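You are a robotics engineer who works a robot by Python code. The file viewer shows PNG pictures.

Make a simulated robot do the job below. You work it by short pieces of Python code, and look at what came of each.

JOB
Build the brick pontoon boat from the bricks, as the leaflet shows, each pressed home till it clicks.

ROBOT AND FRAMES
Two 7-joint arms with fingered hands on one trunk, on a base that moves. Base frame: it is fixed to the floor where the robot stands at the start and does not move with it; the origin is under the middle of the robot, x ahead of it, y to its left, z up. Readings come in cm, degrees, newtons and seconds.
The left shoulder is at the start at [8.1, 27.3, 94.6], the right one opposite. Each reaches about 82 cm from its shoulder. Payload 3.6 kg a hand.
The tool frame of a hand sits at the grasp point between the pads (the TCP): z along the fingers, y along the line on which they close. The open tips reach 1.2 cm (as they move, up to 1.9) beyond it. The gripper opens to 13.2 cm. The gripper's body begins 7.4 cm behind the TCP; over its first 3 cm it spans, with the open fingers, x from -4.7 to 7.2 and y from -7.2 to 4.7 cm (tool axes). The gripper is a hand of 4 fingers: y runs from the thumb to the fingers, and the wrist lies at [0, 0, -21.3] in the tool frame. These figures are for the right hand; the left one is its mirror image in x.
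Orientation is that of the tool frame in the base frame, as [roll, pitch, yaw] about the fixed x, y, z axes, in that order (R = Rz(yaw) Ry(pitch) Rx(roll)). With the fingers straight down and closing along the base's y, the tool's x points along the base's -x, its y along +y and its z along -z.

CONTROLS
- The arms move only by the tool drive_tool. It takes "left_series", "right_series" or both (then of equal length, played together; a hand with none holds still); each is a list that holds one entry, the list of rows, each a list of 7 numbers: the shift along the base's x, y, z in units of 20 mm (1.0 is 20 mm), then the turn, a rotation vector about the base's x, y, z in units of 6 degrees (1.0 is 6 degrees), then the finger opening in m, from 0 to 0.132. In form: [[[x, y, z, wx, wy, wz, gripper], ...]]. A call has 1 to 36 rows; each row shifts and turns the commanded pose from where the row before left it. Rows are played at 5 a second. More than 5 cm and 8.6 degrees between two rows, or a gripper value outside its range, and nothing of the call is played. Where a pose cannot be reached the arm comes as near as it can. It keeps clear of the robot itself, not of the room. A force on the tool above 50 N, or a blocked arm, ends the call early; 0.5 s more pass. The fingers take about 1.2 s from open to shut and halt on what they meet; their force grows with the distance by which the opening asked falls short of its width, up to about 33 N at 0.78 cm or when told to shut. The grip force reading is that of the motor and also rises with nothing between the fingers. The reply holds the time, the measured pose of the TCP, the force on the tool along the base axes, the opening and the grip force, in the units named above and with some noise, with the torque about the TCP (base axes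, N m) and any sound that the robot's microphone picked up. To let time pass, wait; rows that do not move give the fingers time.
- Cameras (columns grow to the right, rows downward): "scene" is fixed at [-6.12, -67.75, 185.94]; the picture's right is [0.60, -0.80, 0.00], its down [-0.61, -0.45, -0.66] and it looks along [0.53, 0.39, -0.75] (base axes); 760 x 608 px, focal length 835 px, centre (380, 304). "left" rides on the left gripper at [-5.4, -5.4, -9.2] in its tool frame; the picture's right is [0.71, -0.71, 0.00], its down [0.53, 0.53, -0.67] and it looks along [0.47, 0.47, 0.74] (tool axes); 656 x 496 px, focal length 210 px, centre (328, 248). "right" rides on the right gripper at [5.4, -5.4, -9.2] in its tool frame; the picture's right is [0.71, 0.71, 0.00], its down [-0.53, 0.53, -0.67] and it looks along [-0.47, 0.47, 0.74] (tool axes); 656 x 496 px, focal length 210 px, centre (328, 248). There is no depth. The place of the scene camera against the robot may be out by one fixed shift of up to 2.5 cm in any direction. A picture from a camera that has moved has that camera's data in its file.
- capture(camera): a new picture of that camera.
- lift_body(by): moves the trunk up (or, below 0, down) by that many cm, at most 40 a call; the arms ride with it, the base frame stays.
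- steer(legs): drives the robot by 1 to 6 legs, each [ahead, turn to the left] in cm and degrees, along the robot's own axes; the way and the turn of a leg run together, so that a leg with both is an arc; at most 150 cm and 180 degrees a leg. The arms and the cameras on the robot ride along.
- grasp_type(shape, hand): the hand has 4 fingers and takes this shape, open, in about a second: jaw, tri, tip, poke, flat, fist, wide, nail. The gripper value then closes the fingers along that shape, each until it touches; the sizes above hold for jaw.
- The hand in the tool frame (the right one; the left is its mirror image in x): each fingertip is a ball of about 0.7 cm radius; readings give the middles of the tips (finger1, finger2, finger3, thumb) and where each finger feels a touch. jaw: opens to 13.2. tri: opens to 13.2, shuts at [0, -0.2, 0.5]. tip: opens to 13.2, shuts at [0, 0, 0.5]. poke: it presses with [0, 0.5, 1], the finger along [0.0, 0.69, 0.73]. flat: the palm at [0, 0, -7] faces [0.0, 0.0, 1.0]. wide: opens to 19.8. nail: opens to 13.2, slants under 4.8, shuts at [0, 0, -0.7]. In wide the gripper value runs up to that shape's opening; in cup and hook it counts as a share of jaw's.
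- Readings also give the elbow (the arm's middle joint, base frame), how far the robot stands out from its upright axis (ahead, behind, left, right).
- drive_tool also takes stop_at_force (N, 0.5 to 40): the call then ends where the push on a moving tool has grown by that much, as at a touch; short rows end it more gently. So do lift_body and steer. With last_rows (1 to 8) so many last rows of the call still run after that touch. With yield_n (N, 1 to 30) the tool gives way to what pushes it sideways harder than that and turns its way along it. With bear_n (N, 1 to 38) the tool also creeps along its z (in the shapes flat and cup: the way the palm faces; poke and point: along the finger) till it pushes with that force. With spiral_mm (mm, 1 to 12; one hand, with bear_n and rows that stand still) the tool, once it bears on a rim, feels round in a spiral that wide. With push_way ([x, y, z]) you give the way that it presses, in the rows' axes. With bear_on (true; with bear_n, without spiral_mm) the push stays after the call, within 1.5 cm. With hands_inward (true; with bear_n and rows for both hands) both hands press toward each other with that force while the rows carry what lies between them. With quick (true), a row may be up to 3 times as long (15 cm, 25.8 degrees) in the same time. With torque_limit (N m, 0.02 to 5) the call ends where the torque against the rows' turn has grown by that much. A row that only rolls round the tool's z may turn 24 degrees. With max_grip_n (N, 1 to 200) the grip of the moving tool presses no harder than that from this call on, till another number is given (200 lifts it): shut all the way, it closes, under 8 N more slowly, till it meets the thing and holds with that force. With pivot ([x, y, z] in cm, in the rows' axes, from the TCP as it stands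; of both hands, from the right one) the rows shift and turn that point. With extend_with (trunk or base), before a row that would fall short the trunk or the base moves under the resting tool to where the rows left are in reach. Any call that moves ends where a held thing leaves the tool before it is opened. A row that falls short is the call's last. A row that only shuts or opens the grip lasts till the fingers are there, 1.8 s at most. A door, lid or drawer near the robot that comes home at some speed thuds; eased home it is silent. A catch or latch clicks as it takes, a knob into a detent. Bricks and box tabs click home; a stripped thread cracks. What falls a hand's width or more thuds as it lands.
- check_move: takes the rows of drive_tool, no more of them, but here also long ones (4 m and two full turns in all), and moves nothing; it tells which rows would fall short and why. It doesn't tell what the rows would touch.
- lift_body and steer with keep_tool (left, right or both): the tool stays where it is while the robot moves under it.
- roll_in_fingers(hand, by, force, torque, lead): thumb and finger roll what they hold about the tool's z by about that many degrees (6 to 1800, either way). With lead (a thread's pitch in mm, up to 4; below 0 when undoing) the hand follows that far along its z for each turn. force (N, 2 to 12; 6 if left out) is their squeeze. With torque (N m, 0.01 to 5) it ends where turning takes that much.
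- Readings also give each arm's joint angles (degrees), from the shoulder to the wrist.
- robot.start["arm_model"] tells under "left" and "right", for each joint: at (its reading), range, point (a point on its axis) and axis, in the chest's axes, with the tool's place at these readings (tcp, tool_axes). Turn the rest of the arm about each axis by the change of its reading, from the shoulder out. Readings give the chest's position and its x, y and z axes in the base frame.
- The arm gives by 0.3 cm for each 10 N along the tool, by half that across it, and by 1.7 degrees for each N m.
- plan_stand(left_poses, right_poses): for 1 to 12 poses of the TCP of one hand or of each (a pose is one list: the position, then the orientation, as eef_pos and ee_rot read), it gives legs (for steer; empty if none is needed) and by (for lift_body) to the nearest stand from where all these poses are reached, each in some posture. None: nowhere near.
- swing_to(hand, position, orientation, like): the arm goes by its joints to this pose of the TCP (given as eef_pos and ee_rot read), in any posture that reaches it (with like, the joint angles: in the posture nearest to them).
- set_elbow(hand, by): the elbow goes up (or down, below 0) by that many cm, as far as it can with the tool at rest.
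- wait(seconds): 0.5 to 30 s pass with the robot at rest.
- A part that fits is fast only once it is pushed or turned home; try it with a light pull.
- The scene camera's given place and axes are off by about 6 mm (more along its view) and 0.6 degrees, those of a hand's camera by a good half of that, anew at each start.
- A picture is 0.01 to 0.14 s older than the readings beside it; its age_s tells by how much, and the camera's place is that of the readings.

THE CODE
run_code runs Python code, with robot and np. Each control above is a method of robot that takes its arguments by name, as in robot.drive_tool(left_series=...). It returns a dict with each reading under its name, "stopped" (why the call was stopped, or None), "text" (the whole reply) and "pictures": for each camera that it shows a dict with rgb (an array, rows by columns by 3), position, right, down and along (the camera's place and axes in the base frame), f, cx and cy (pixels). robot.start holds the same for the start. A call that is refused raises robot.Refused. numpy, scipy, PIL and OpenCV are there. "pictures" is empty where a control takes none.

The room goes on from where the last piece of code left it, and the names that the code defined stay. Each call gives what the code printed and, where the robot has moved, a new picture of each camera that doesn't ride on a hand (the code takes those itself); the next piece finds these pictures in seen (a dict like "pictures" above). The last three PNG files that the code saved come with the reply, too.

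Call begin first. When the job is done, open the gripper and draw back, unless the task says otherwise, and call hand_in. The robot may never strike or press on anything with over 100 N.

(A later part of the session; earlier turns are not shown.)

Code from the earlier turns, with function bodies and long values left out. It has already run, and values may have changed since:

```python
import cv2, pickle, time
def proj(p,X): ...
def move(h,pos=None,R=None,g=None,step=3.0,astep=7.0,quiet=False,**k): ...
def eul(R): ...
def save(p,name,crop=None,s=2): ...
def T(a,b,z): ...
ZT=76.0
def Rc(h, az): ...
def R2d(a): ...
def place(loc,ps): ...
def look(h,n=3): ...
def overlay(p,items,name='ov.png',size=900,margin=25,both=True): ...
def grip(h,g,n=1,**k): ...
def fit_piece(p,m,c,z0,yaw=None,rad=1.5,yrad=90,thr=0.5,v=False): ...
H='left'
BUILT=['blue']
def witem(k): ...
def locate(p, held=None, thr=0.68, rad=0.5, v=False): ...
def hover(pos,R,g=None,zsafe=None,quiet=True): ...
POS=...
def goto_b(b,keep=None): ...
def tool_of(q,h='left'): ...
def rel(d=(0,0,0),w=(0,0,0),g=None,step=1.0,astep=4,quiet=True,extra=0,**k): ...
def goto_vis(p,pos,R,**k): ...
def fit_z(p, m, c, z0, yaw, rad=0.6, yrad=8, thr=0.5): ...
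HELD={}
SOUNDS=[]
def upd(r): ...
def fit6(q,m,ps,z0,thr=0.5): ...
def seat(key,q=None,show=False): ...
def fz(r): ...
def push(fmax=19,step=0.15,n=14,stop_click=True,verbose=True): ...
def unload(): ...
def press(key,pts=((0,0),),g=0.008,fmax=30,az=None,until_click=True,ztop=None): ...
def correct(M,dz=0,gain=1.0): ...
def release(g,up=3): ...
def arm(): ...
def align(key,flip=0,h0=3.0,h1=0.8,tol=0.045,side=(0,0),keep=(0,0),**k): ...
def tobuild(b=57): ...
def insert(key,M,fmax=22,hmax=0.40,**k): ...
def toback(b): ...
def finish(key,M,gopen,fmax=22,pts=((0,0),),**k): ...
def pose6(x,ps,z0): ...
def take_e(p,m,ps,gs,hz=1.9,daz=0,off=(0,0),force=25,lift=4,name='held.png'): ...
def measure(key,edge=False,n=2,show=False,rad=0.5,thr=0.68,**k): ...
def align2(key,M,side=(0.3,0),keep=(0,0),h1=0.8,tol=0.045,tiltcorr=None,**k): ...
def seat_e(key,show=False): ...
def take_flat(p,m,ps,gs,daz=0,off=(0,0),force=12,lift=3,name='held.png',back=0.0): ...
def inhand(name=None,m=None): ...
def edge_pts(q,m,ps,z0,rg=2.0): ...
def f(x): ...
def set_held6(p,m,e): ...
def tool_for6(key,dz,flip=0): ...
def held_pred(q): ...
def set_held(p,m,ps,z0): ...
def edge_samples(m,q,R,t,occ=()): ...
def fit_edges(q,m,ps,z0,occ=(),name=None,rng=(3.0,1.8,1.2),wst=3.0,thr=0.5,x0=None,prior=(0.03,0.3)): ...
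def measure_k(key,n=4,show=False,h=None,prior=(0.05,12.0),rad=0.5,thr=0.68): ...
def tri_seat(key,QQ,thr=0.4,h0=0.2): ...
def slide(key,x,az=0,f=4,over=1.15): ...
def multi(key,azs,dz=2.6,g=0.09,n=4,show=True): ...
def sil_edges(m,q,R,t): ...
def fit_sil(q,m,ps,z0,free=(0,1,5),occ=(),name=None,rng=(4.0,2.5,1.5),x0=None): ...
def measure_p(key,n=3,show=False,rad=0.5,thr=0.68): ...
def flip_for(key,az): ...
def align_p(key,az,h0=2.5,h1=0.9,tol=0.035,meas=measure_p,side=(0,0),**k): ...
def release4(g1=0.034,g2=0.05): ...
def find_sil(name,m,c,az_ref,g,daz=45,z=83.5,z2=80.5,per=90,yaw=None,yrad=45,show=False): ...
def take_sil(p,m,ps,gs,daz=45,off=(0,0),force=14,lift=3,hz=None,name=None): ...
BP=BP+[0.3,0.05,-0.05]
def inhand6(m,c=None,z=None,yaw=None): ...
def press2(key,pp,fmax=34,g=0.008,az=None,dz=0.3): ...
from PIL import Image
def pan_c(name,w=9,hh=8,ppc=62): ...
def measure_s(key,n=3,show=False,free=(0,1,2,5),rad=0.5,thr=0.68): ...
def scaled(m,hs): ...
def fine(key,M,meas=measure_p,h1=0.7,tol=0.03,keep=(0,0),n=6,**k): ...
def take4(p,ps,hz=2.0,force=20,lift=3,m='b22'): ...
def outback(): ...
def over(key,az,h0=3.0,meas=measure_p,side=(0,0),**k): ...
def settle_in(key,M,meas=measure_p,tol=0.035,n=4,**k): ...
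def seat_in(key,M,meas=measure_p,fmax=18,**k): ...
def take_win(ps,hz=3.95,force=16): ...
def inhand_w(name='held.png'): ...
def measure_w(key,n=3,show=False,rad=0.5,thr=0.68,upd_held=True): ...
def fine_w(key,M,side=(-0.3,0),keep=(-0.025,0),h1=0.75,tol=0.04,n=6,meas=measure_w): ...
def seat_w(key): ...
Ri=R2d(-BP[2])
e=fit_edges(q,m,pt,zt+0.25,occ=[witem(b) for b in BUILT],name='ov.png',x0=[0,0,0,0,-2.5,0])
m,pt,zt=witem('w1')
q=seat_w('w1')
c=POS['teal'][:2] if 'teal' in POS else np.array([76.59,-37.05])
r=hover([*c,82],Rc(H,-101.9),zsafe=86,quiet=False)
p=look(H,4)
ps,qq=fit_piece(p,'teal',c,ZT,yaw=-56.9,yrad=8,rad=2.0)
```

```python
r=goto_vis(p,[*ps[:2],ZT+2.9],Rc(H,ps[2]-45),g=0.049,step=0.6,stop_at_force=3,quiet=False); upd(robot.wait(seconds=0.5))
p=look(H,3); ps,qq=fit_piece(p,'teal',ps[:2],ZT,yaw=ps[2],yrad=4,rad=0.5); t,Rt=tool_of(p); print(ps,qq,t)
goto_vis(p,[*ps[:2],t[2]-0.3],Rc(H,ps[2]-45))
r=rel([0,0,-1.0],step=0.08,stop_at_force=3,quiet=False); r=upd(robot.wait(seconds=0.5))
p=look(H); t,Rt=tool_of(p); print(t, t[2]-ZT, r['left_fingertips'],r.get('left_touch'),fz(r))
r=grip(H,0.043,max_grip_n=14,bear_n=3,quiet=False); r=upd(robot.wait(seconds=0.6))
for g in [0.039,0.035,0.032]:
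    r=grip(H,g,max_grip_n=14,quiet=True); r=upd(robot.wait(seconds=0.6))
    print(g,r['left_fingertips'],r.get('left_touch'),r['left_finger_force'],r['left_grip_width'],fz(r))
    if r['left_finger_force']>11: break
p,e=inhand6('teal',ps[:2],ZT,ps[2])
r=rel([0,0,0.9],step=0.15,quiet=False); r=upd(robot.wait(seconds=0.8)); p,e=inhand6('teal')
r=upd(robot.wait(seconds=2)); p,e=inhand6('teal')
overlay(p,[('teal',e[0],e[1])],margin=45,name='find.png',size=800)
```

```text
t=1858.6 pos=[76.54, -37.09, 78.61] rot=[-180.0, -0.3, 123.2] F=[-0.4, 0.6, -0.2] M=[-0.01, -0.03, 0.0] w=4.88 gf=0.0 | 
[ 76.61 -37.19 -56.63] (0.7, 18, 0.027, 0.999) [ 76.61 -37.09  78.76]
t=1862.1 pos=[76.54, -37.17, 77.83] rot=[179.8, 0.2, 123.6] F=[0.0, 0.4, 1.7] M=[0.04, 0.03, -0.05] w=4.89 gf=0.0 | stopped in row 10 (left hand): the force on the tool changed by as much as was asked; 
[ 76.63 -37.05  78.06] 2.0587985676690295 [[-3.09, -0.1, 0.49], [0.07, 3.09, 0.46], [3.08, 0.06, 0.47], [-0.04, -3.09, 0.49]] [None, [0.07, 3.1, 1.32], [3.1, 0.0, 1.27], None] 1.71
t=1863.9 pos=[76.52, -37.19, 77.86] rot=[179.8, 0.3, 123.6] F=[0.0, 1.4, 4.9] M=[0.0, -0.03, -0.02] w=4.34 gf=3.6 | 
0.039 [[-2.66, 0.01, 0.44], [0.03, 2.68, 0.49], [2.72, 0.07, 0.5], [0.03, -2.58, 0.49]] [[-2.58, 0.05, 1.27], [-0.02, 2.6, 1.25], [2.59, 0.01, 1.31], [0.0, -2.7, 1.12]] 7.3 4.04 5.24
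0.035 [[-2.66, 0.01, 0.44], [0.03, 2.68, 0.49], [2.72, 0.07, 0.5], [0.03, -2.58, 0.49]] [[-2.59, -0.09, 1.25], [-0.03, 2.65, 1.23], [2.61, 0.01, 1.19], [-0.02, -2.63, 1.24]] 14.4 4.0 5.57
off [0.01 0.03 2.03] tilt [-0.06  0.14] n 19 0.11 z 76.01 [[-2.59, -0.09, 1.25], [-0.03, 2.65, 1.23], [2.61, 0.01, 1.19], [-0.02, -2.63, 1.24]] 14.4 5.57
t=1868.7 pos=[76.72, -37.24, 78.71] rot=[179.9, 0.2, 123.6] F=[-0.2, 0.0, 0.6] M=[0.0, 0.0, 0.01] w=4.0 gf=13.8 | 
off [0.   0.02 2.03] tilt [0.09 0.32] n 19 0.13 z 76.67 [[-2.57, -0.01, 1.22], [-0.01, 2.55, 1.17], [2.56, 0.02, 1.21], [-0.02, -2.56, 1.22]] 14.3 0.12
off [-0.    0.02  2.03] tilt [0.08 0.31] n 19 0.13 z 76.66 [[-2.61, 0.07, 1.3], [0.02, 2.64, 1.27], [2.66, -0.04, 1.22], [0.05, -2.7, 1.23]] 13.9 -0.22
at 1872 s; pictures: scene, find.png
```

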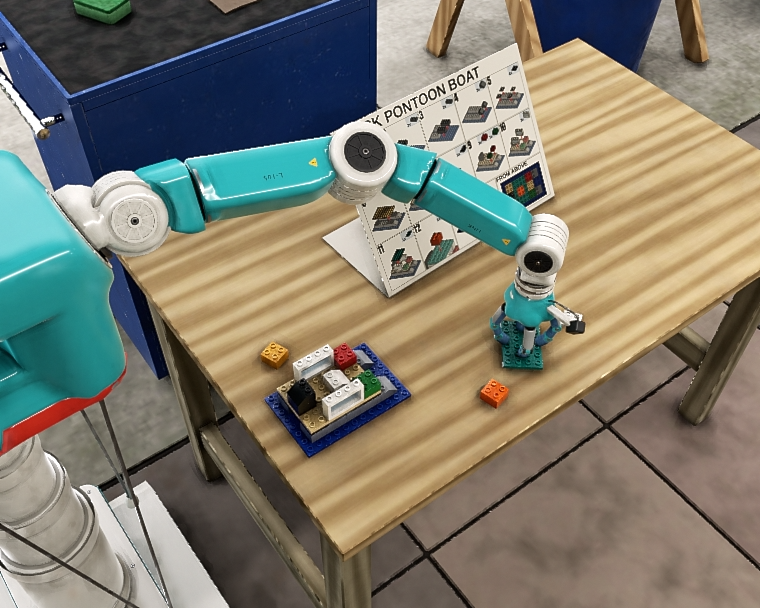

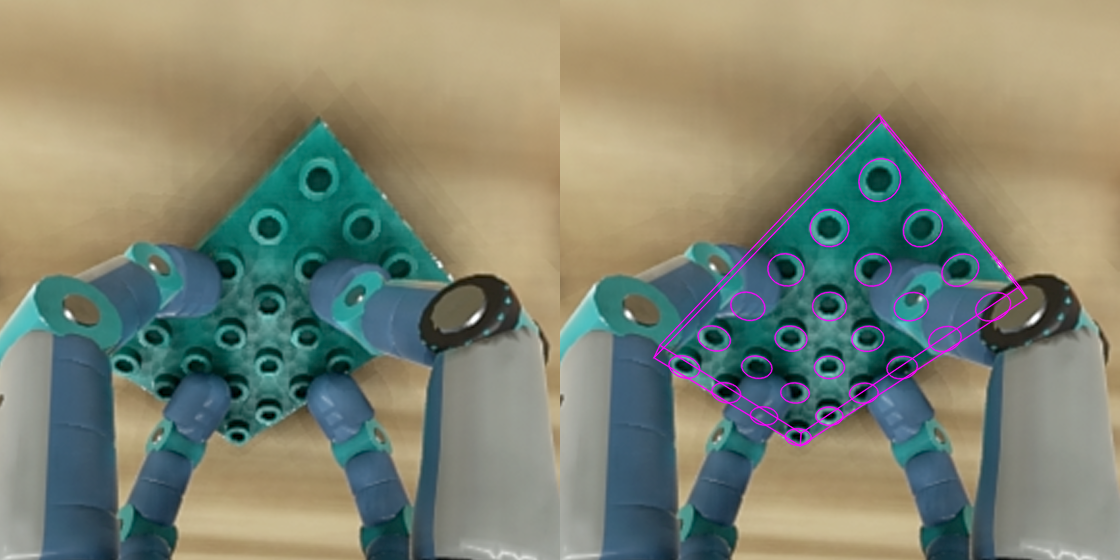

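```python
r=rel([0,0,1.5],step=0.3); r=rel([0,0,5],step=0.7); move(H,T(40,11,90),None,step=0.9,quiet=True)
move(H,T(23,12,90),Rc(H,-63),step=1.0,astep=4,quiet=True); upd(robot.wait(seconds=0.5)); p,e=inhand6('teal'); arm()
goto_b(48); upd(robot.wait(seconds=0.5)); arm()
tp,Rt=tool_for6('teal',3.0,0); print(tp,eul(Rt)); r=move(H,np.r_[tp[:2],90],Rt,step=0.8,quiet=False); upd(robot.wait(seconds=0.6)); arm()
p=look(H,3); q=locate(p,held_pred(p),rad=0.7); print(q['info'],q['bp']-BP,q['dz']); 
if q['info'][0]>=10: BP[:]=q['bp']
tp,Rt=tool_for6('teal',2.5,0); r=move(H,tp,Rt,step=0.7,quiet=False); upd(robot.wait(seconds=0.6))
M=measure('teal',n=3,show=True); save(M['q'],'cur.png')
```

```text
off [-0.    0.02  2.03] tilt [0.42 0.52] n 18 0.16 z 87.88 [[-2.58, -0.01, 1.25], [0.03, 2.61, 1.18], [2.6, 0.05, 1.23], [-0.02, -2.69, 1.26]] 13.6 -0.23
tcp [23.09 12.34] 89.98 elbow [24.71 38.41] 124.14 [32.3, 116.1, -52.7, 113.5, -72.9, 62.4, 8.3] clr [17.  18.  21.1 30.8]
base None [-32.75  47.52] -106.3 tcp [22.98 17.96] [32.3, 116.3, -52.8, 113.6, -72.9, 61.8, 8.2] [15.3 15.8 16.8 26. ]
tcp [23.02 17.71] 90.0 elbow [24.86 44.07] 124.19 [32.3, 116.3, -52.8, 113.6, -72.9, 61.8, 8.3] clr [15.3 15.8 16.9 26.2]
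[ 49.1  -18.9   88.71] [-179.87628083320828, 0.35263231503103165, 162.73442008181564]
t=1886.3 pos=[49.1, -18.89, 90.07] rot=[-179.8, 0.4, 162.4] F=[-0.4, -0.1, 0.1] M=[0.0, 0.0, -0.04] w=3.94 gf=14.6 | 
tcp [12.77 20.2 ] 89.96 elbow [24.35 43.49] 124.26 [32.8, 115.4, -47.0, 133.7, -81.9, 62.9, 33.4] clr [15.7 16.6 21.7 27.5]
(31, 31, 0.12) [ 0.08 -0.01  0.06] 0.08946952816167197
t=1887.9 pos=[49.16, -18.95, 88.17] rot=[-179.9, 0.2, 163.0] F=[-0.3, 0.8, 0.1] M=[0.0, 0.0, 0.03] w=3.94 gf=13.7 | 
teal: err x 0.053 y 0.044 yaw 0.24 tilt [0.12 0.08] | above 2.52 (scale 2.53) | ((0.65, 18, 0.046, 1.0), np.float64(0.19)) loc (32, 32, 0.14) shift [-0.08 -0.05 -0.01]
at 1888 s; pictures: scene, ov.png, cur.png
```

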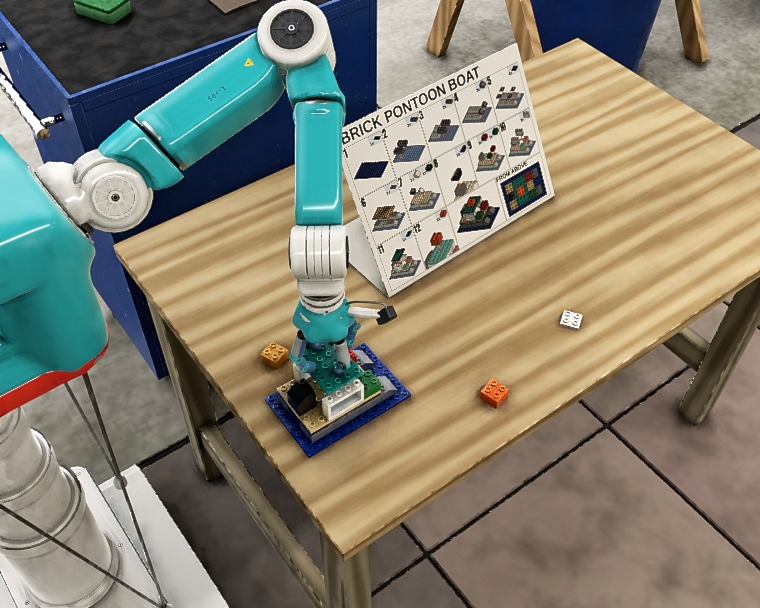

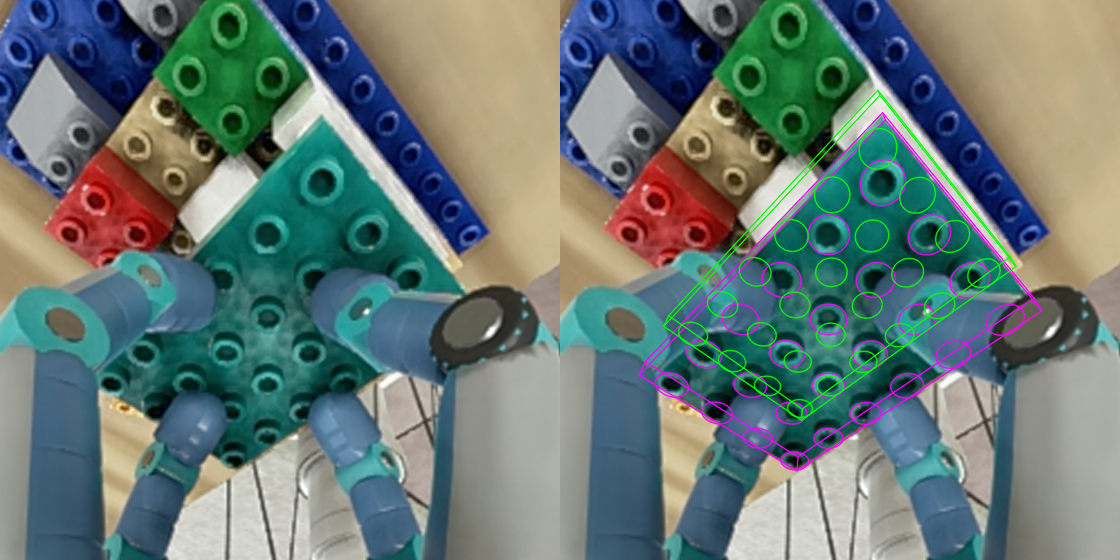

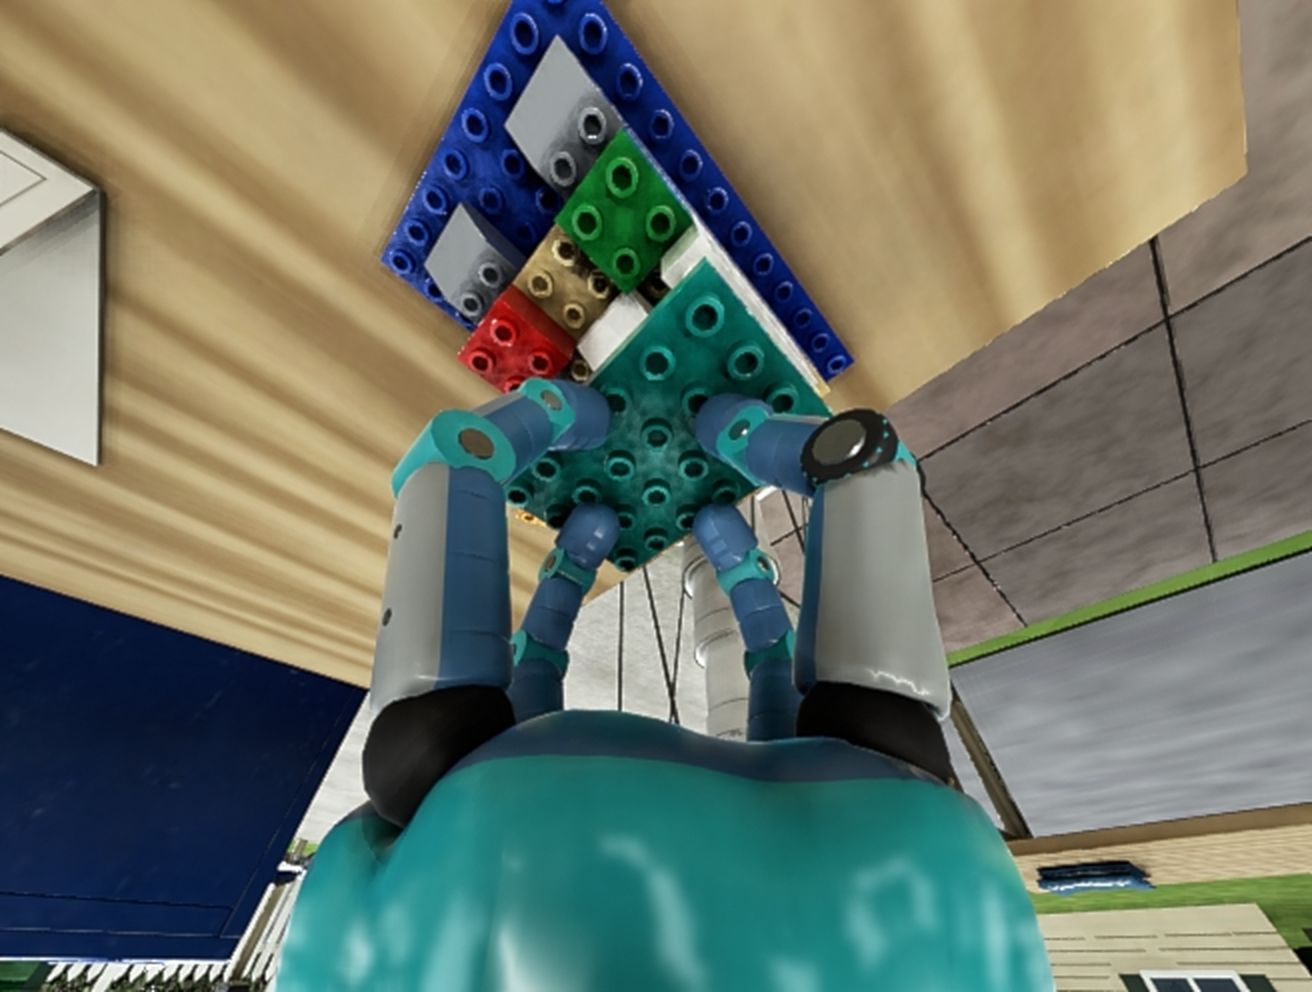

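```python
correct(M)
rel([0,0,0.7-M['h']],step=0.3,stop_at_force=2.5,quiet=False); upd(robot.wait(seconds=0.5))
for i in range(5):
    M=measure('teal',n=3)
    if np.linalg.norm(M['e'])<0.035 and abs(M['ey'])<0.3 and np.linalg.norm(M['tilt'])<0.5: break
    correct(M,gain=0.8)
r=rel([0,0,-(M['h']+0.05)],step=0.05,stop_at_force=2.0,quiet=False); M=measure('teal',n=3)
M=settle_in('teal',M,meas=measure,tol=0.045,n=2)
r,c,d=push(8,step=0.12); M=measure('teal',n=3,show=True)
```

```text
t=1891.8 pos=[49.18, -18.77, 86.41] rot=[-179.9, 0.3, 163.0] F=[-1.1, 0.0, 0.0] M=[0.01, 0.01, 0.0] w=3.94 gf=14.4 | 
teal: err x 0.031 y 0.088 yaw 0.29 tilt [0.1  0.12] | above 0.68 (scale 0.69) | ((0.66, 18, 0.047, 1.0), np.float64(0.2)) loc (25, 25, 0.15) shift [-0.01  0.05 -0.04]
teal: err x 0.034 y 0.022 yaw -0.21 tilt [0.17 0.13] | above 0.71 (scale 0.73) | ((0.66, 18, 0.046, 1.0), np.float64(0.19)) loc (26, 26, 0.18) shift [-0.17 -0.01 -0.01]
teal: err x -0.045 y 0.025 yaw 0.26 tilt [0.22 0.11] | above 0.63 (scale 0.65) | ((0.66, 18, 0.048, 1.0), np.float64(0.19)) loc (25, 25, 0.15) shift [-0.12 -0.06 -0.02]
teal: err x 0.069 y 0.070 yaw -0.24 tilt [0.2  0.15] | above 0.69 (scale 0.71) | ((0.66, 18, 0.045, 1.0), np.float64(0.18)) loc (25, 25, 0.15) shift [-0.13  0.03 -0.07]
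teal: err x -0.070 y -0.011 yaw -0.23 tilt [0.15 0.13] | above 0.72 (scale 0.74) | ((0.66, 18, 0.045, 1.0), np.float64(0.19)) loc (25, 25, 0.14) shift [-0.16  0.07 -0.04]
t=1899.0 pos=[49.05, -18.95, 86.03] rot=[-179.9, 0.2, 162.9] F=[0.2, -1.0, 1.1] M=[-0.02, 0.01, -0.07] w=3.94 gf=14.1 | stopped in row 8 (left hand): the force on the tool changed by as much as was asked; 
teal: err x 0.006 y 0.020 yaw 0.02 tilt [0.15 0.15] | above 0.37 (scale 0.39) | ((0.66, 18, 0.049, 1.0), np.float64(0.2)) loc (25, 25, 0.12) shift [ 0.05 -0.03  0.2 ]
push [(1.9, 86.02), (4.1, 86.0), (6.2, 85.99), (9.1, 85.98)] [-1.26, 0.35, 9.14] [-0.01, 0.04, -0.03]
teal: err x 0.007 y 0.017 yaw -0.01 tilt [0.04 0.1 ] | above 0.32 (scale 0.33) | ((0.66, 19, 0.044, 1.0), np.float64(0.2)) loc (25, 25, 0.09) shift [ 0.07 -0.02  0.21]
at 1902 s; pictures: scene, ov.png
```

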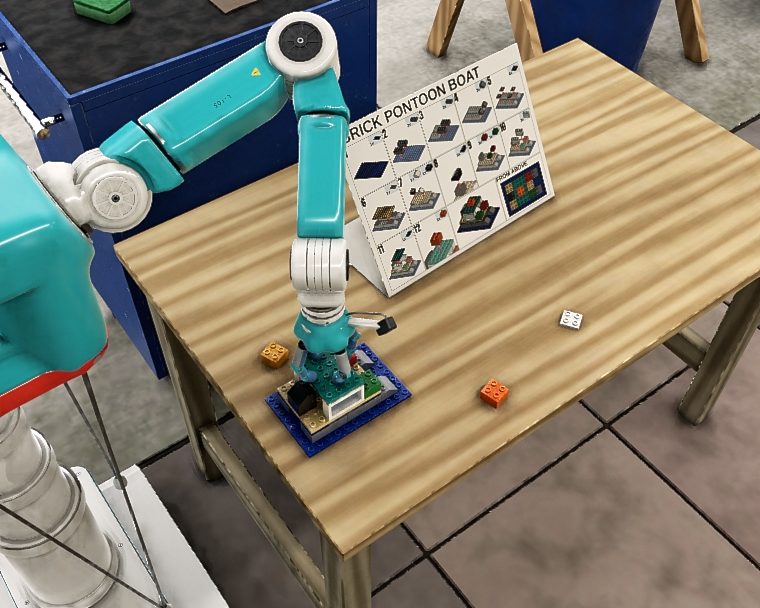

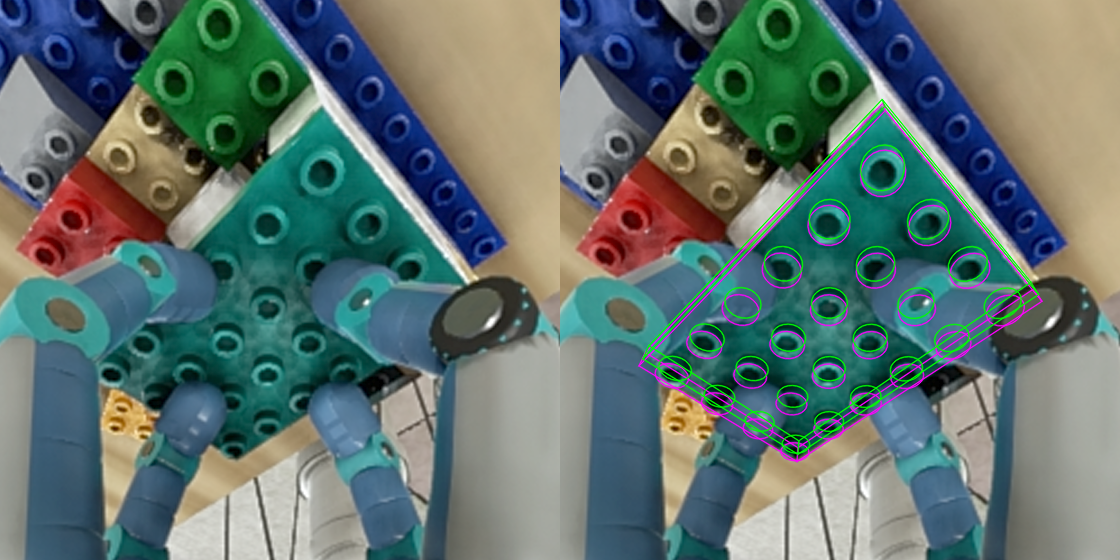

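```python
r,c,d=push(32,step=0.12,n=18); M=measure('teal',n=3,show=True); print(c,SOUNDS[-2:])
```

```text
SOUND: heard: click
push [(11.1, 85.89), (13.1, 85.88), (16.2, 85.87), (20.7, 85.97), (16.9, 85.67)] [0.12, 1.67, 16.94] [0.06, 0.09, -0.01]
teal: err x 0.004 y 0.019 yaw -0.08 tilt [ 0.07 -0.04] | above -0.00 (scale 0.00) | ((0.67, 19, 0.036, 1.0), np.float64(0.17)) loc (24, 24, 0.13) shift [-0.06 -0.12  0.21]
True [(1842.5, 'heard: click'), (1905.3, 'heard: click')]
at 1905 s; pictures: scene, ov.png
```

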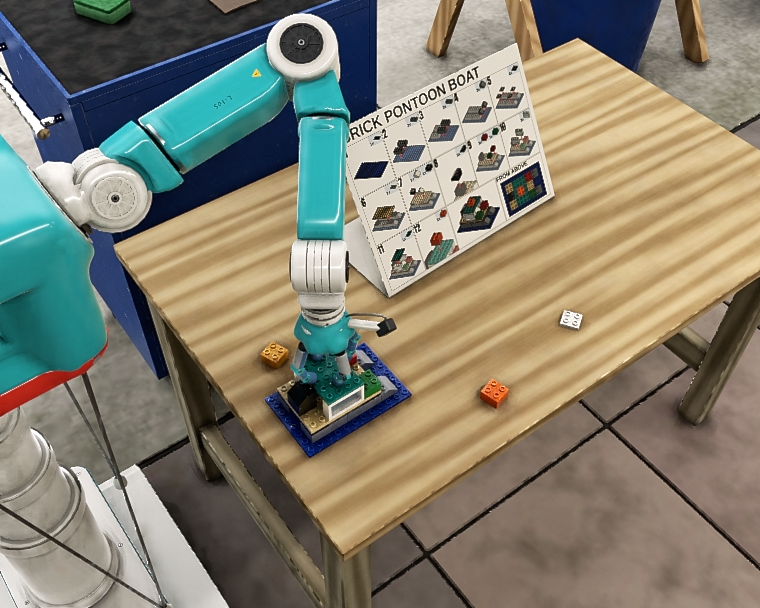

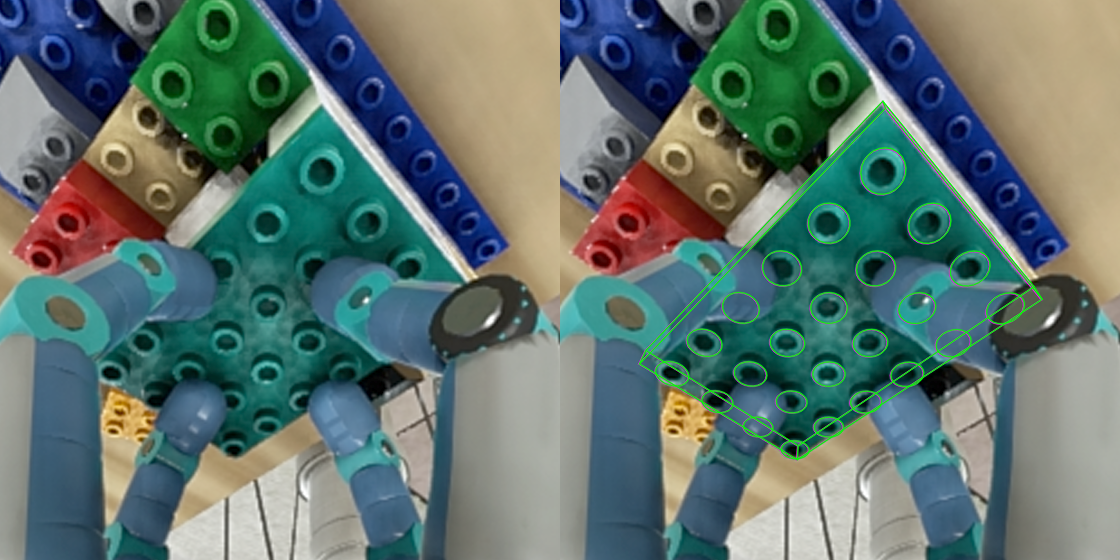

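```python
unload(); grip(H,0.049,quiet=True); r=upd(robot.wait(seconds=0.6)); print(r['left_fingertips'],r.get('left_touch'),fz(r))
r=rel([0,0,0.9],step=0.2,quiet=False); rel([0,0,1.5],step=0.6); upd(robot.wait(seconds=0.5))
q=seat('teal'); BUILT.append('teal'); BP[:]=q['bp']
for pp in [(0,-3.2),(0,3.2)]:
    c=press2('teal',pp,fmax=20,az=-45,dz=0); print(pp,c)
print(SOUNDS[-3:])
```

```text
[[-3.1, -0.11, 0.44], [-0.01, 3.13, 0.46], [3.24, -0.02, 0.46], [0.0, -3.15, 0.52]] [None, None, [3.06, -0.04, 1.29], None] 0.0
t=1909.9 pos=[49.01, -18.97, 86.55] rot=[-180.0, 0.2, 163.0] F=[0.0, 0.7, 0.0] M=[0.02, 0.02, 0.02] w=4.96 gf=0.1 | 
seat teal: 6dof d=[0.009, 0.014, 0.018] rot=[-0.08, -0.0, -0.01] n=19 e=0.06 | level: d=[0.005, 0.019] dz=0.010 | at z0: d=[0.001, 0.024] yaw -0.04 | loc (29, 29, 0.1) shift [-0.05  0.01  0.15]
(37, 37, 0.17) [ 0.11 -0.02 -0.  ] [-0.1   0.12]
t=1916.1 pos=[48.08, -21.99, 86.0] rot=[-179.7, -0.1, 163.0] F=[-1.2, 0.1, 2.4] M=[0.02, 0.03, -0.01] w=0.83 gf=0.0 | stopped in row 7 (left hand): the force on the tool changed by as much as was asked; 
push [(3.9, 86.02), (9.1, 86.01), (11.1, 85.99), (15.0, 85.98), (17.7, 85.98), (21.9, 86.0)] [1.1, 3.28, 21.95] [0.16, -0.16, 0.01]
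(0, -3.2) False
(39, 40, 0.17) [ 0.12  0.12 -0.03] [0.14 0.09]
t=1927.8 pos=[50.08, -15.83, 86.0] rot=[179.9, -0.4, 163.1] F=[1.5, 1.3, 2.9] M=[0.02, -0.07, -0.01] w=0.87 gf=0.1 | stopped in row 6 (left hand): the force on the tool changed by as much as was asked; 
push [(6.2, 86.02), (9.1, 86.0), (13.9, 86.03), (17.2, 85.99), (20.6, 86.01)] [2.86, 3.41, 20.6] [0.08, -0.12, 0.03]
(0, 3.2) False
[(1762.5, 'heard: click'), (1842.5, 'heard: click'), (1905.3, 'heard: click')]
at 1934 s; pictures: scene
```

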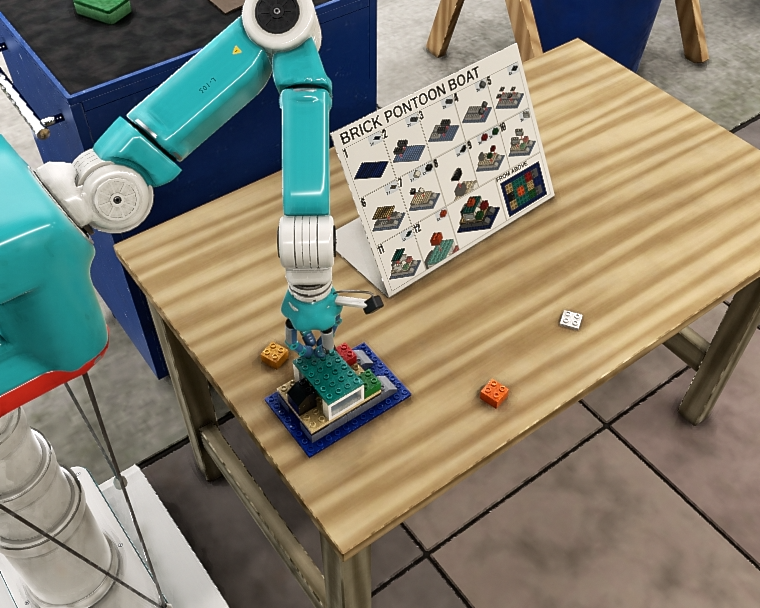

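```python
ZSAFE=90.5; rel([0,0,3]); c=np.array([65.47,-38.71])
r=hover(T(24,12,90.5),Rc(H,-48.3),g=0.048); arm()
r=hover([*c,82],Rc(H,-48.3),zsafe=88,quiet=False); arm()
p=look(H,4); ps,qq=fit_piece(p,'b22',c,ZT,yaw=-93.3,yrad=10,rad=1.0); print(ps,qq); overlay(p,[('b22',ps,ZT)],margin=45,name='find.png',size=700)
assert qq[1]==4
p,a,e=take4(p,ps,hz=2.1)
o1=HELD['off'].copy(); t,Rt=tool_of(p); o2=Rt.inv().apply(np.r_[e[0][:2],e[1]]-t)
if np.linalg.norm(o1-o2)<0.15: HELD['off']=o1*0.7+o2*0.3
M=over('orange',-45,h0=2.5); M=measure_p('orange',show=True); arm()
```

```text
tcp [24.1  11.97] 90.51 elbow [25.99 40.25] 118.85 [32.5, 103.4, -42.3, 100.9, -78.2, 75.0, 23.3] clr [11.3 12.3 21.3 29.8]
at [65.41, -38.87, 82.18] want [ 65.47 -38.71  82.  ] [39.2, 80.8, -45.9, 61.5, -89.0, 78.5, 0.9] clr [10.9 11.9 22.2 31.3]
tcp [34.2  5.8] 82.18 elbow [24.86 32.77] 109.24 [39.2, 80.8, -45.9, 61.5, -89.0, 78.5, 0.9] clr [10.9 11.9 22.2 31.3]
[ 65.54 -38.66 -93.1 ] (0.85, 4, 0.017, 1.009)
t=1942.7 pos=[65.42, -38.59, 77.96] rot=[-179.9, 0.0, 176.8] F=[1.1, -0.8, -0.3] M=[-0.01, 0.01, 0.02] w=4.83 gf=0.0 | 
tcp [34.11  6.06] 77.96 elbow [24.53 32.51] 107.22 [37.3, 77.1, -46.7, 57.8, -89.7, 74.4, -0.9] clr [10.3 11.3 21.4 29.4]
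down (array([ 65.51, -38.75, -92.84]), np.float64(76.06496602227722), (0.82, 4, 0.018, 1.0)) [ 65.51 -38.72  78.13]
[[-2.06, -0.03, 0.46], [0.06, 2.03, 0.4], [1.89, 0.06, 0.37], [0.06, -1.88, 0.37]] [[-1.57, 0.02, 0.38], [0.04, 1.64, 0.44], [1.55, 0.04, 0.44], [0.01, -1.46, 0.41]] 19.3 2.97 mid -0.08500000000000008 0.07499999999999996
studs (array([ 65.8 , -38.63, -93.62]), np.float64(79.21831052779507), (0.82, 4, 0.008, 1.0)) off [-0.05  0.08  1.88]
sil (array([ 65.77, -38.6 , -93.53]), np.float64(79.22736074516978), array([0., 0.]), {'n': 54, 'med': 0.07}) off [-0.02  0.1   1.87]
at [49.29, -19.05, 88.66] want [ 49.08 -18.97  88.69] [25.6, 114.1, -41.8, 132.7, -83.1, 61.5, 34.5] clr [14.9 15.8 21.2 26.8]
orange: pred err [0.098, 0.009] yaw -0.07 above 2.52 hand tilt [-0.05  0.01] | studs [ 0.1  -0.02] 0.1 (0.83, 4, 0.006, 1.0) loc (41, 41, 0.13) shift [ 0.14 -0.04 -0.  ]
orange: pred err [0.096, 0.009] yaw -0.07 above 2.52 hand tilt [-0.05  0.01] | studs [ 0.1  -0.02] 0.1 (0.83, 4, 0.006, 1.0) loc (42, 42, 0.13) shift [ 0.14 -0.04 -0.  ]
tcp [13.02 20.09] 88.66 elbow [24.74 43.08] 123.4 [25.6, 114.1, -41.8, 132.7, -83.1, 61.5, 34.5] clr [14.9 15.8 21.2 26.8]
at 1953 s; pictures: scene, find.png, held.png, ov.png
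```

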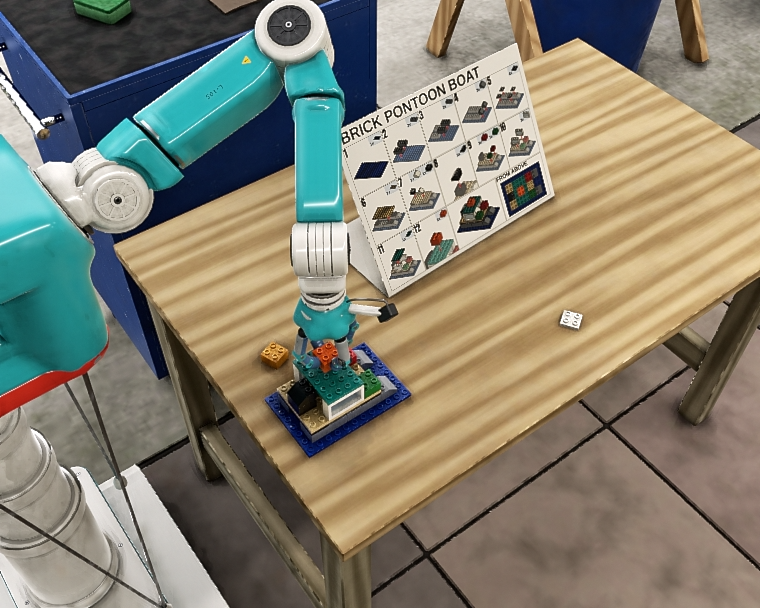

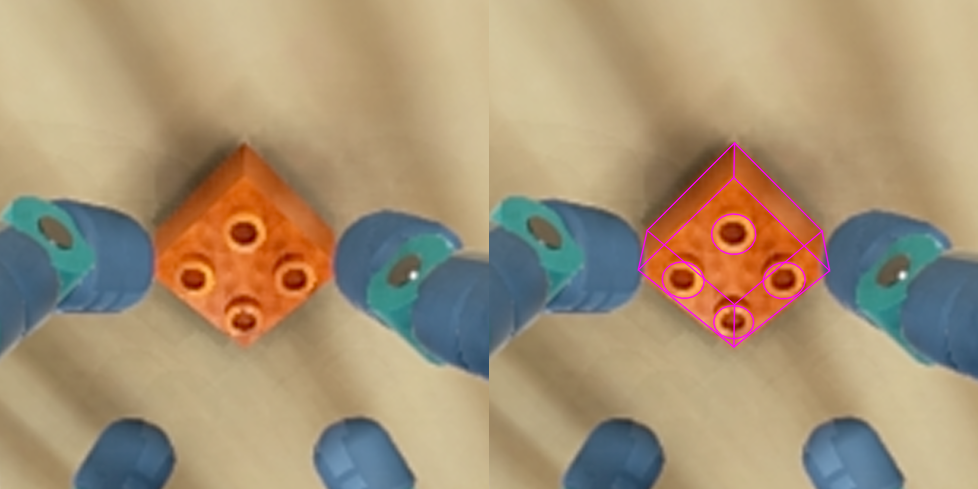

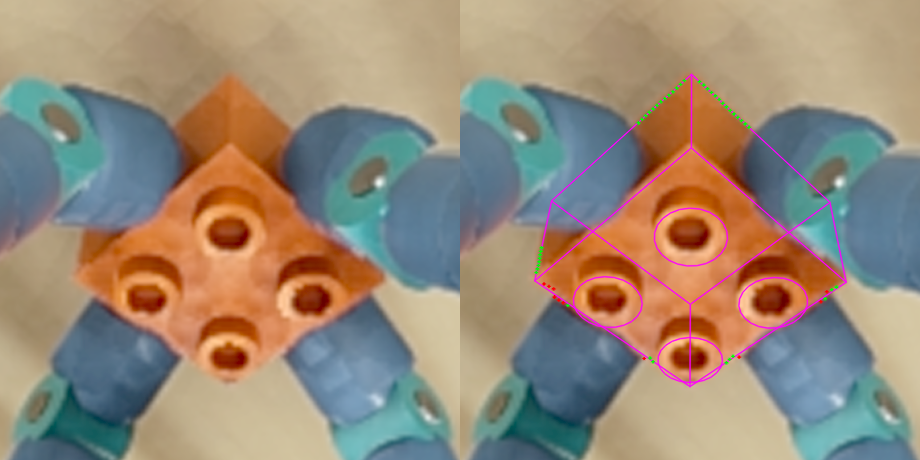

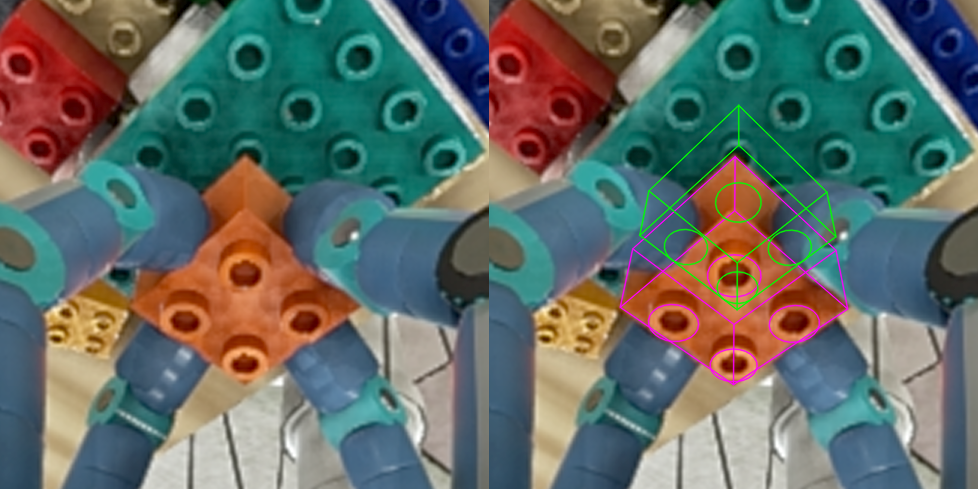

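```python
M=fine('orange',M,tol=0.04,n=4)
M,c=seat_in('orange',M)
if c:
    unload(); grip(H,0.048,quiet=True); r=upd(robot.wait(seconds=0.6)); print(r.get('left_touch'),r['left_fingertips'])
    rel([0,0,1.0],step=0.3); rel([0,0,2.5],step=0.8); upd(robot.wait(seconds=0.5)); q=seat('orange',show=True); BUILT.append('orange')
print(SOUNDS[-3:],BUILT)
```

```text
orange: pred err [-0.083, -0.039] yaw -0.06 above 0.70 hand tilt [-0.07 -0.  ] | studs [-0.08 -0.07] 0.2 (0.83, 4, 0.004, 0.999) loc (33, 34, 0.16) shift [0.13 0.03 0.07]
orange: pred err [-0.017, -0.02] yaw -0.06 above 0.63 hand tilt [-0.06  0.01] | studs [-0.02 -0.06] 0.3 (0.83, 4, 0.004, 0.999) loc (33, 34, 0.18) shift [0.07 0.   0.11]
t=1959.5 pos=[49.05, -19.04, 86.53] rot=[-179.8, 0.0, 163.4] F=[1.6, 1.8, 1.7] M=[0.05, -0.01, -0.02] w=2.98 gf=20.1 | stopped in row 11 (left hand): the force on the tool changed by as much as was asked; 
orange: pred err [0.015, 0.013] yaw -0.11 above 0.31 hand tilt [-0.03  0.01] | studs [-0.   -0.01] 0.4 (0.84, 4, 0.009, 1.006) loc (30, 31, 0.14) shift [ 0.03 -0.13 -0.01]
push [(4.5, 86.51), (6.2, 86.49), (8.6, 86.52)] [2.58, 0.87, 8.6] [0.02, -0.07, 0.01]
orange: pred err [0.001, 0.007] yaw -0.17 above 0.24 hand tilt [ 0.09 -0.11] | studs [-0.06  0.  ] 0.7 (0.84, 4, 0.015, 1.007) loc (29, 30, 0.14) shift [ 0.04 -0.11  0.12]
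   SOUND: heard: click
push [(10.2, 86.47), (11.2, 86.45), (10.6, 86.19), (11.3, 86.16), (13.7, 86.14)] [1.38, 2.31, 13.71] [0.03, 0.02, -0.01]
orange: pred err [0.018, 0.005] yaw -0.17 above -0.08 hand tilt [ 0.02 -0.18] | studs [-0.05  0.04] 0.5 (0.83, 4, 0.025, 1.015) loc (29, 29, 0.14) shift [-0.04  0.02  0.01]
click True
None [[-2.96, -0.03, 0.46], [0.02, 3.01, 0.51], [3.0, -0.1, 0.61], [-0.01, -3.01, 0.46]]
seat orange: 6dof d=[0.023, -0.018, 0.088] rot=[0.82, 0.27, 0.03] n=4 e=0.06 | level: d=[0.057, -0.074] dz=0.137 | at z0: d=[-0.007, -0.012] yaw 0.16 | loc (41, 41, 0.18) shift [-0.   -0.16  0.19]
[(1842.5, 'heard: click'), (1905.3, 'heard: click'), (1965.0, 'heard: click')] ['blue', 'g1', 'g2', 'g3', 'g4', 's1', 's2', 'p1', 'p3', 'p4', 'p2', 'tan', 'ws', 'bk', 'bs', 'red', 'green', 'w2', 'w1', 'teal', 'orange']
at 1972 s; pictures: scene, ov.png
```

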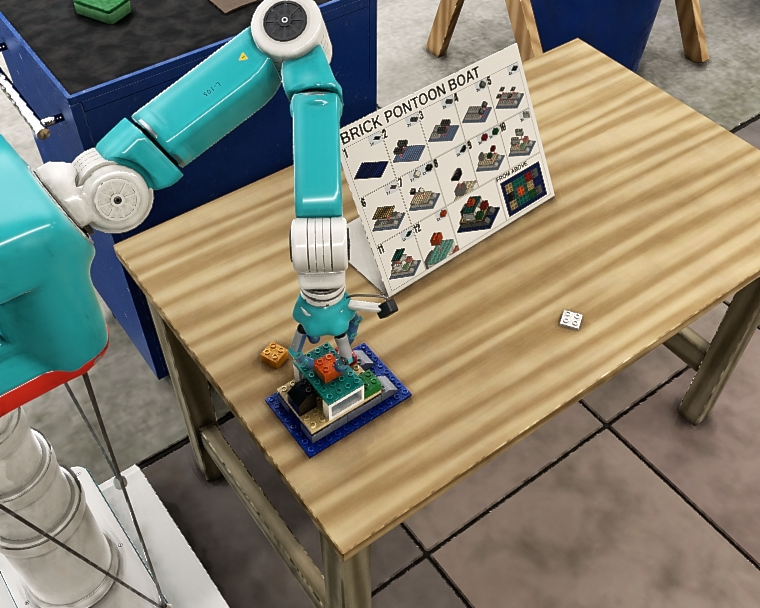

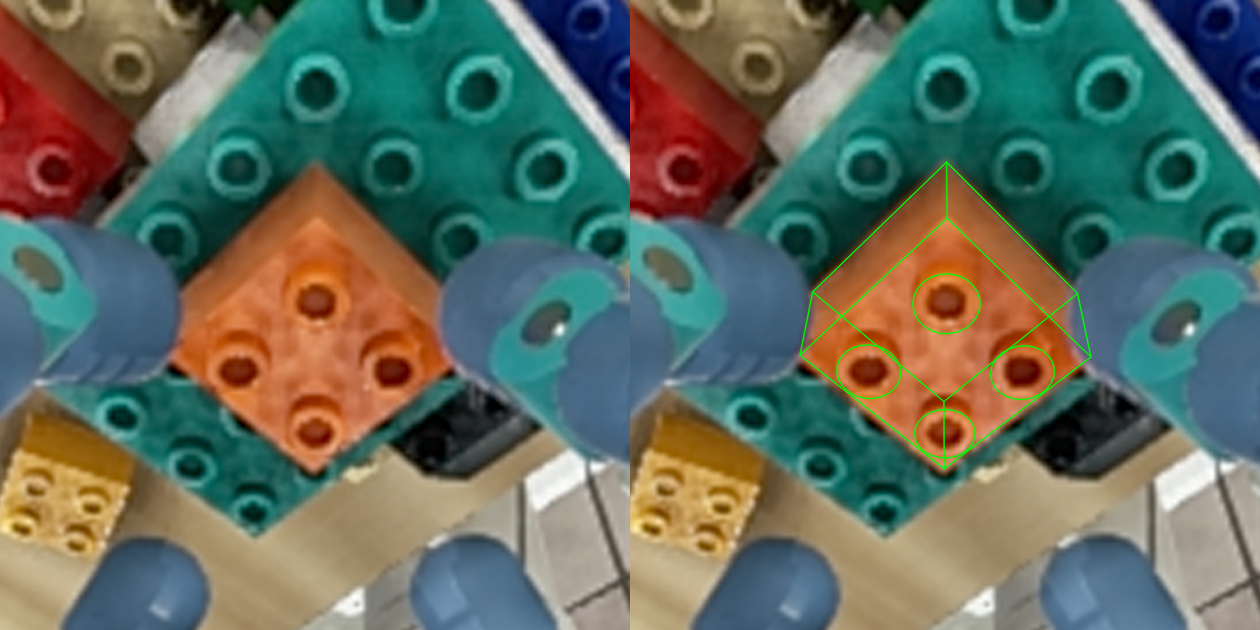

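```python
BP[:]=q['bp']; ZSAFE=92
def side_view(pos,az,name):
    r=hover(pos,Rc(H,az),g=0.10,zsafe=92); arm(); p=look(H,6)
    X=np.concatenate([place(np.array([[-9.6,-6.4],[9.6,-6.4],[9.6,6.4],[-9.6,6.4]]),BP)]); P=np.r_[np.c_[X,np.full(4,ZT)],[[*witem('orange')[1][:2],87]]]; uv=proj(p,P)
    x0,y0=np.maximum(uv.min(0)-15,0).astype(int); x1,y1=np.minimum(uv.max(0)+15,[656,496]).astype(int)
    im=p['rgb'][y0:y1,x0:x1][::-1,::-1]; s=min(1300/(x1-x0),900/(y1-y0)); im=cv2.resize(np.ascontiguousarray(im),None,fx=s,fy=s,interpolation=cv2.INTER_CUBIC)
    Image.fromarray((255*(im/255.)**0.7).astype(np.uint8)).save(name); return p
pa=side_view(T(13,5.5,81),-107,'a.png')
pb=side_view(T(31,17,81),-25,'b.png')
```

```text
tcp [13.04  5.42] 80.83 elbow [24.06 31.39] 106.64 [37.5, 75.7, -43.0, 99.8, -100.6, 82.7, -16.1] clr [11.2 12.2 29.  39.3]
tcp [30.98 16.89] 81.0 elbow [26.56 41.79] 117.28 [15.1, 103.1, -44.8, 93.1, -76.3, 57.5, 32.9] clr [ 9.2 10.  11.3 18.4]
at 1982 s; pictures: scene, a.png, b.png
```

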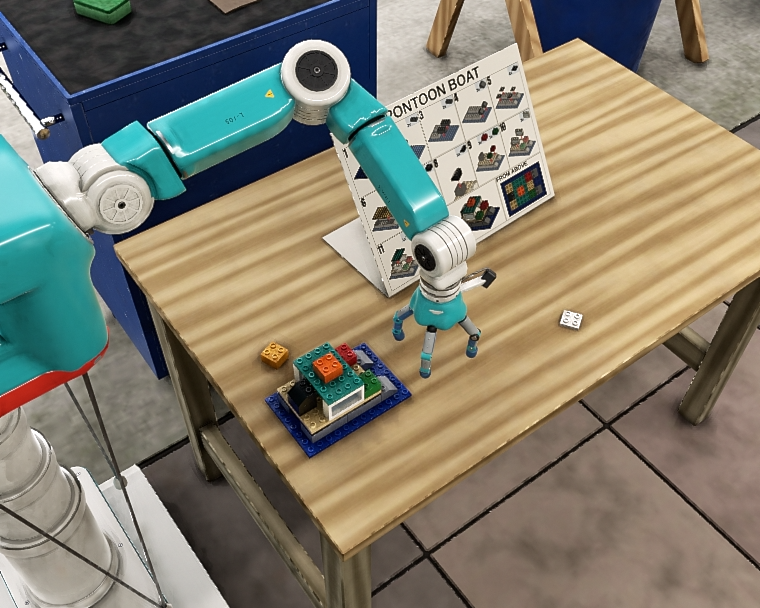

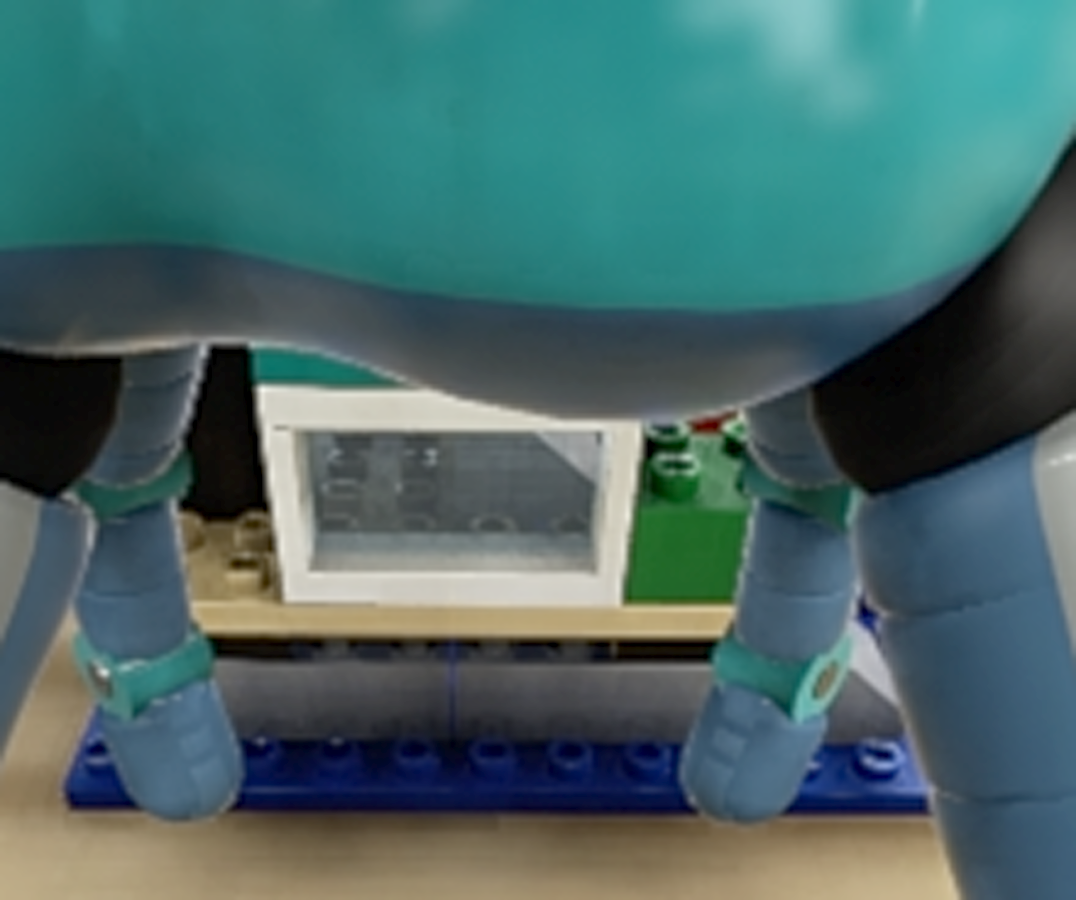

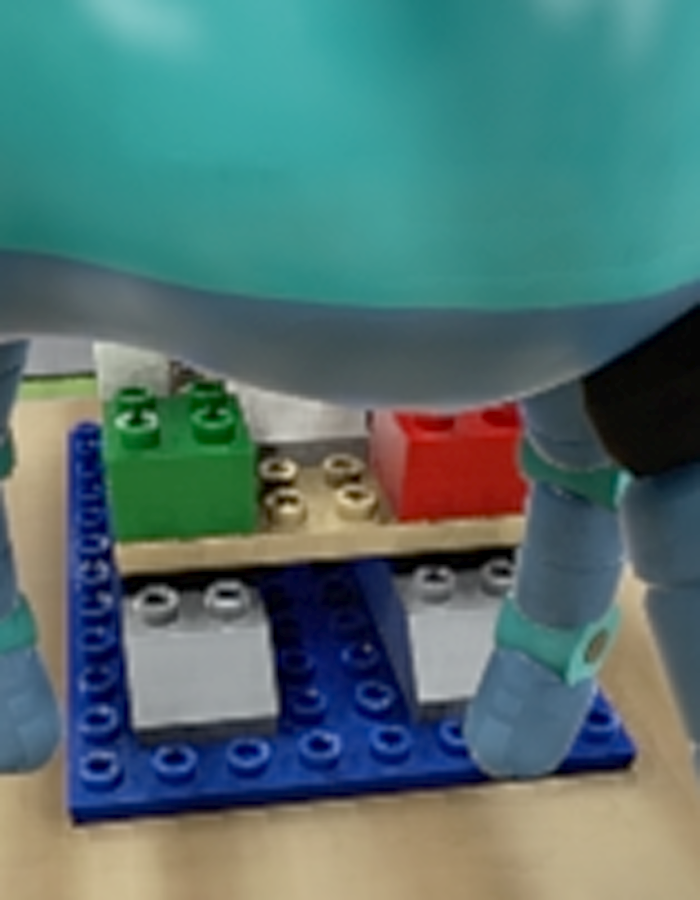

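```python
def virt(p,target,f=1300,W=1100,Hh=800):
    z=np.array(target)-p['position']; z/=np.linalg.norm(z); x=np.cross(z,[0,0,1]); x/=np.linalg.norm(x); y=np.cross(z,x)
    u,v=np.meshgrid(np.arange(W)-W/2,np.arange(Hh)-Hh/2); D=(u[...,None]*x+v[...,None]*y)/f+z
    uv=proj(p,(p['position']+D*10).reshape(-1,3)).reshape(Hh,W,2).astype(np.float32)-0.5
    im=cv2.remap(p['rgb'],uv[...,0],uv[...,1],cv2.INTER_CUBIC); return (255*(im/255.)**0.7).astype(np.uint8)
tg=[*witem('teal')[1][:2],80.5]
r=hover(T(0,5,83),Rc(H,-17),g=0.02,zsafe=92); arm(); pa=look(H,6); Image.fromarray(virt(pa,tg,f=850)).save('a.png')
r=hover(T(29,6,83),Rc(H,-190),g=0.02,zsafe=86); arm(); pb=look(H,6); Image.fromarray(virt(pb,tg,f=950)).save('b.png')
```

```text
tcp [-0.02  5.02] 83.24 elbow [20.26 25.64] 104.12 [48.1, 63.6, -47.5, 109.6, -104.5, 92.4, 95.0] clr [16.4 17.4 38.6 37.8]
tcp [29.06  6.08] 82.82 elbow [25.5  34.07] 110.28 [36.7, 84.1, -43.8, 75.9, -89.3, 78.5, -129.3] clr [10.  11.  22.4 30.4]
at 1994 s; pictures: scene, a.png, b.png
```

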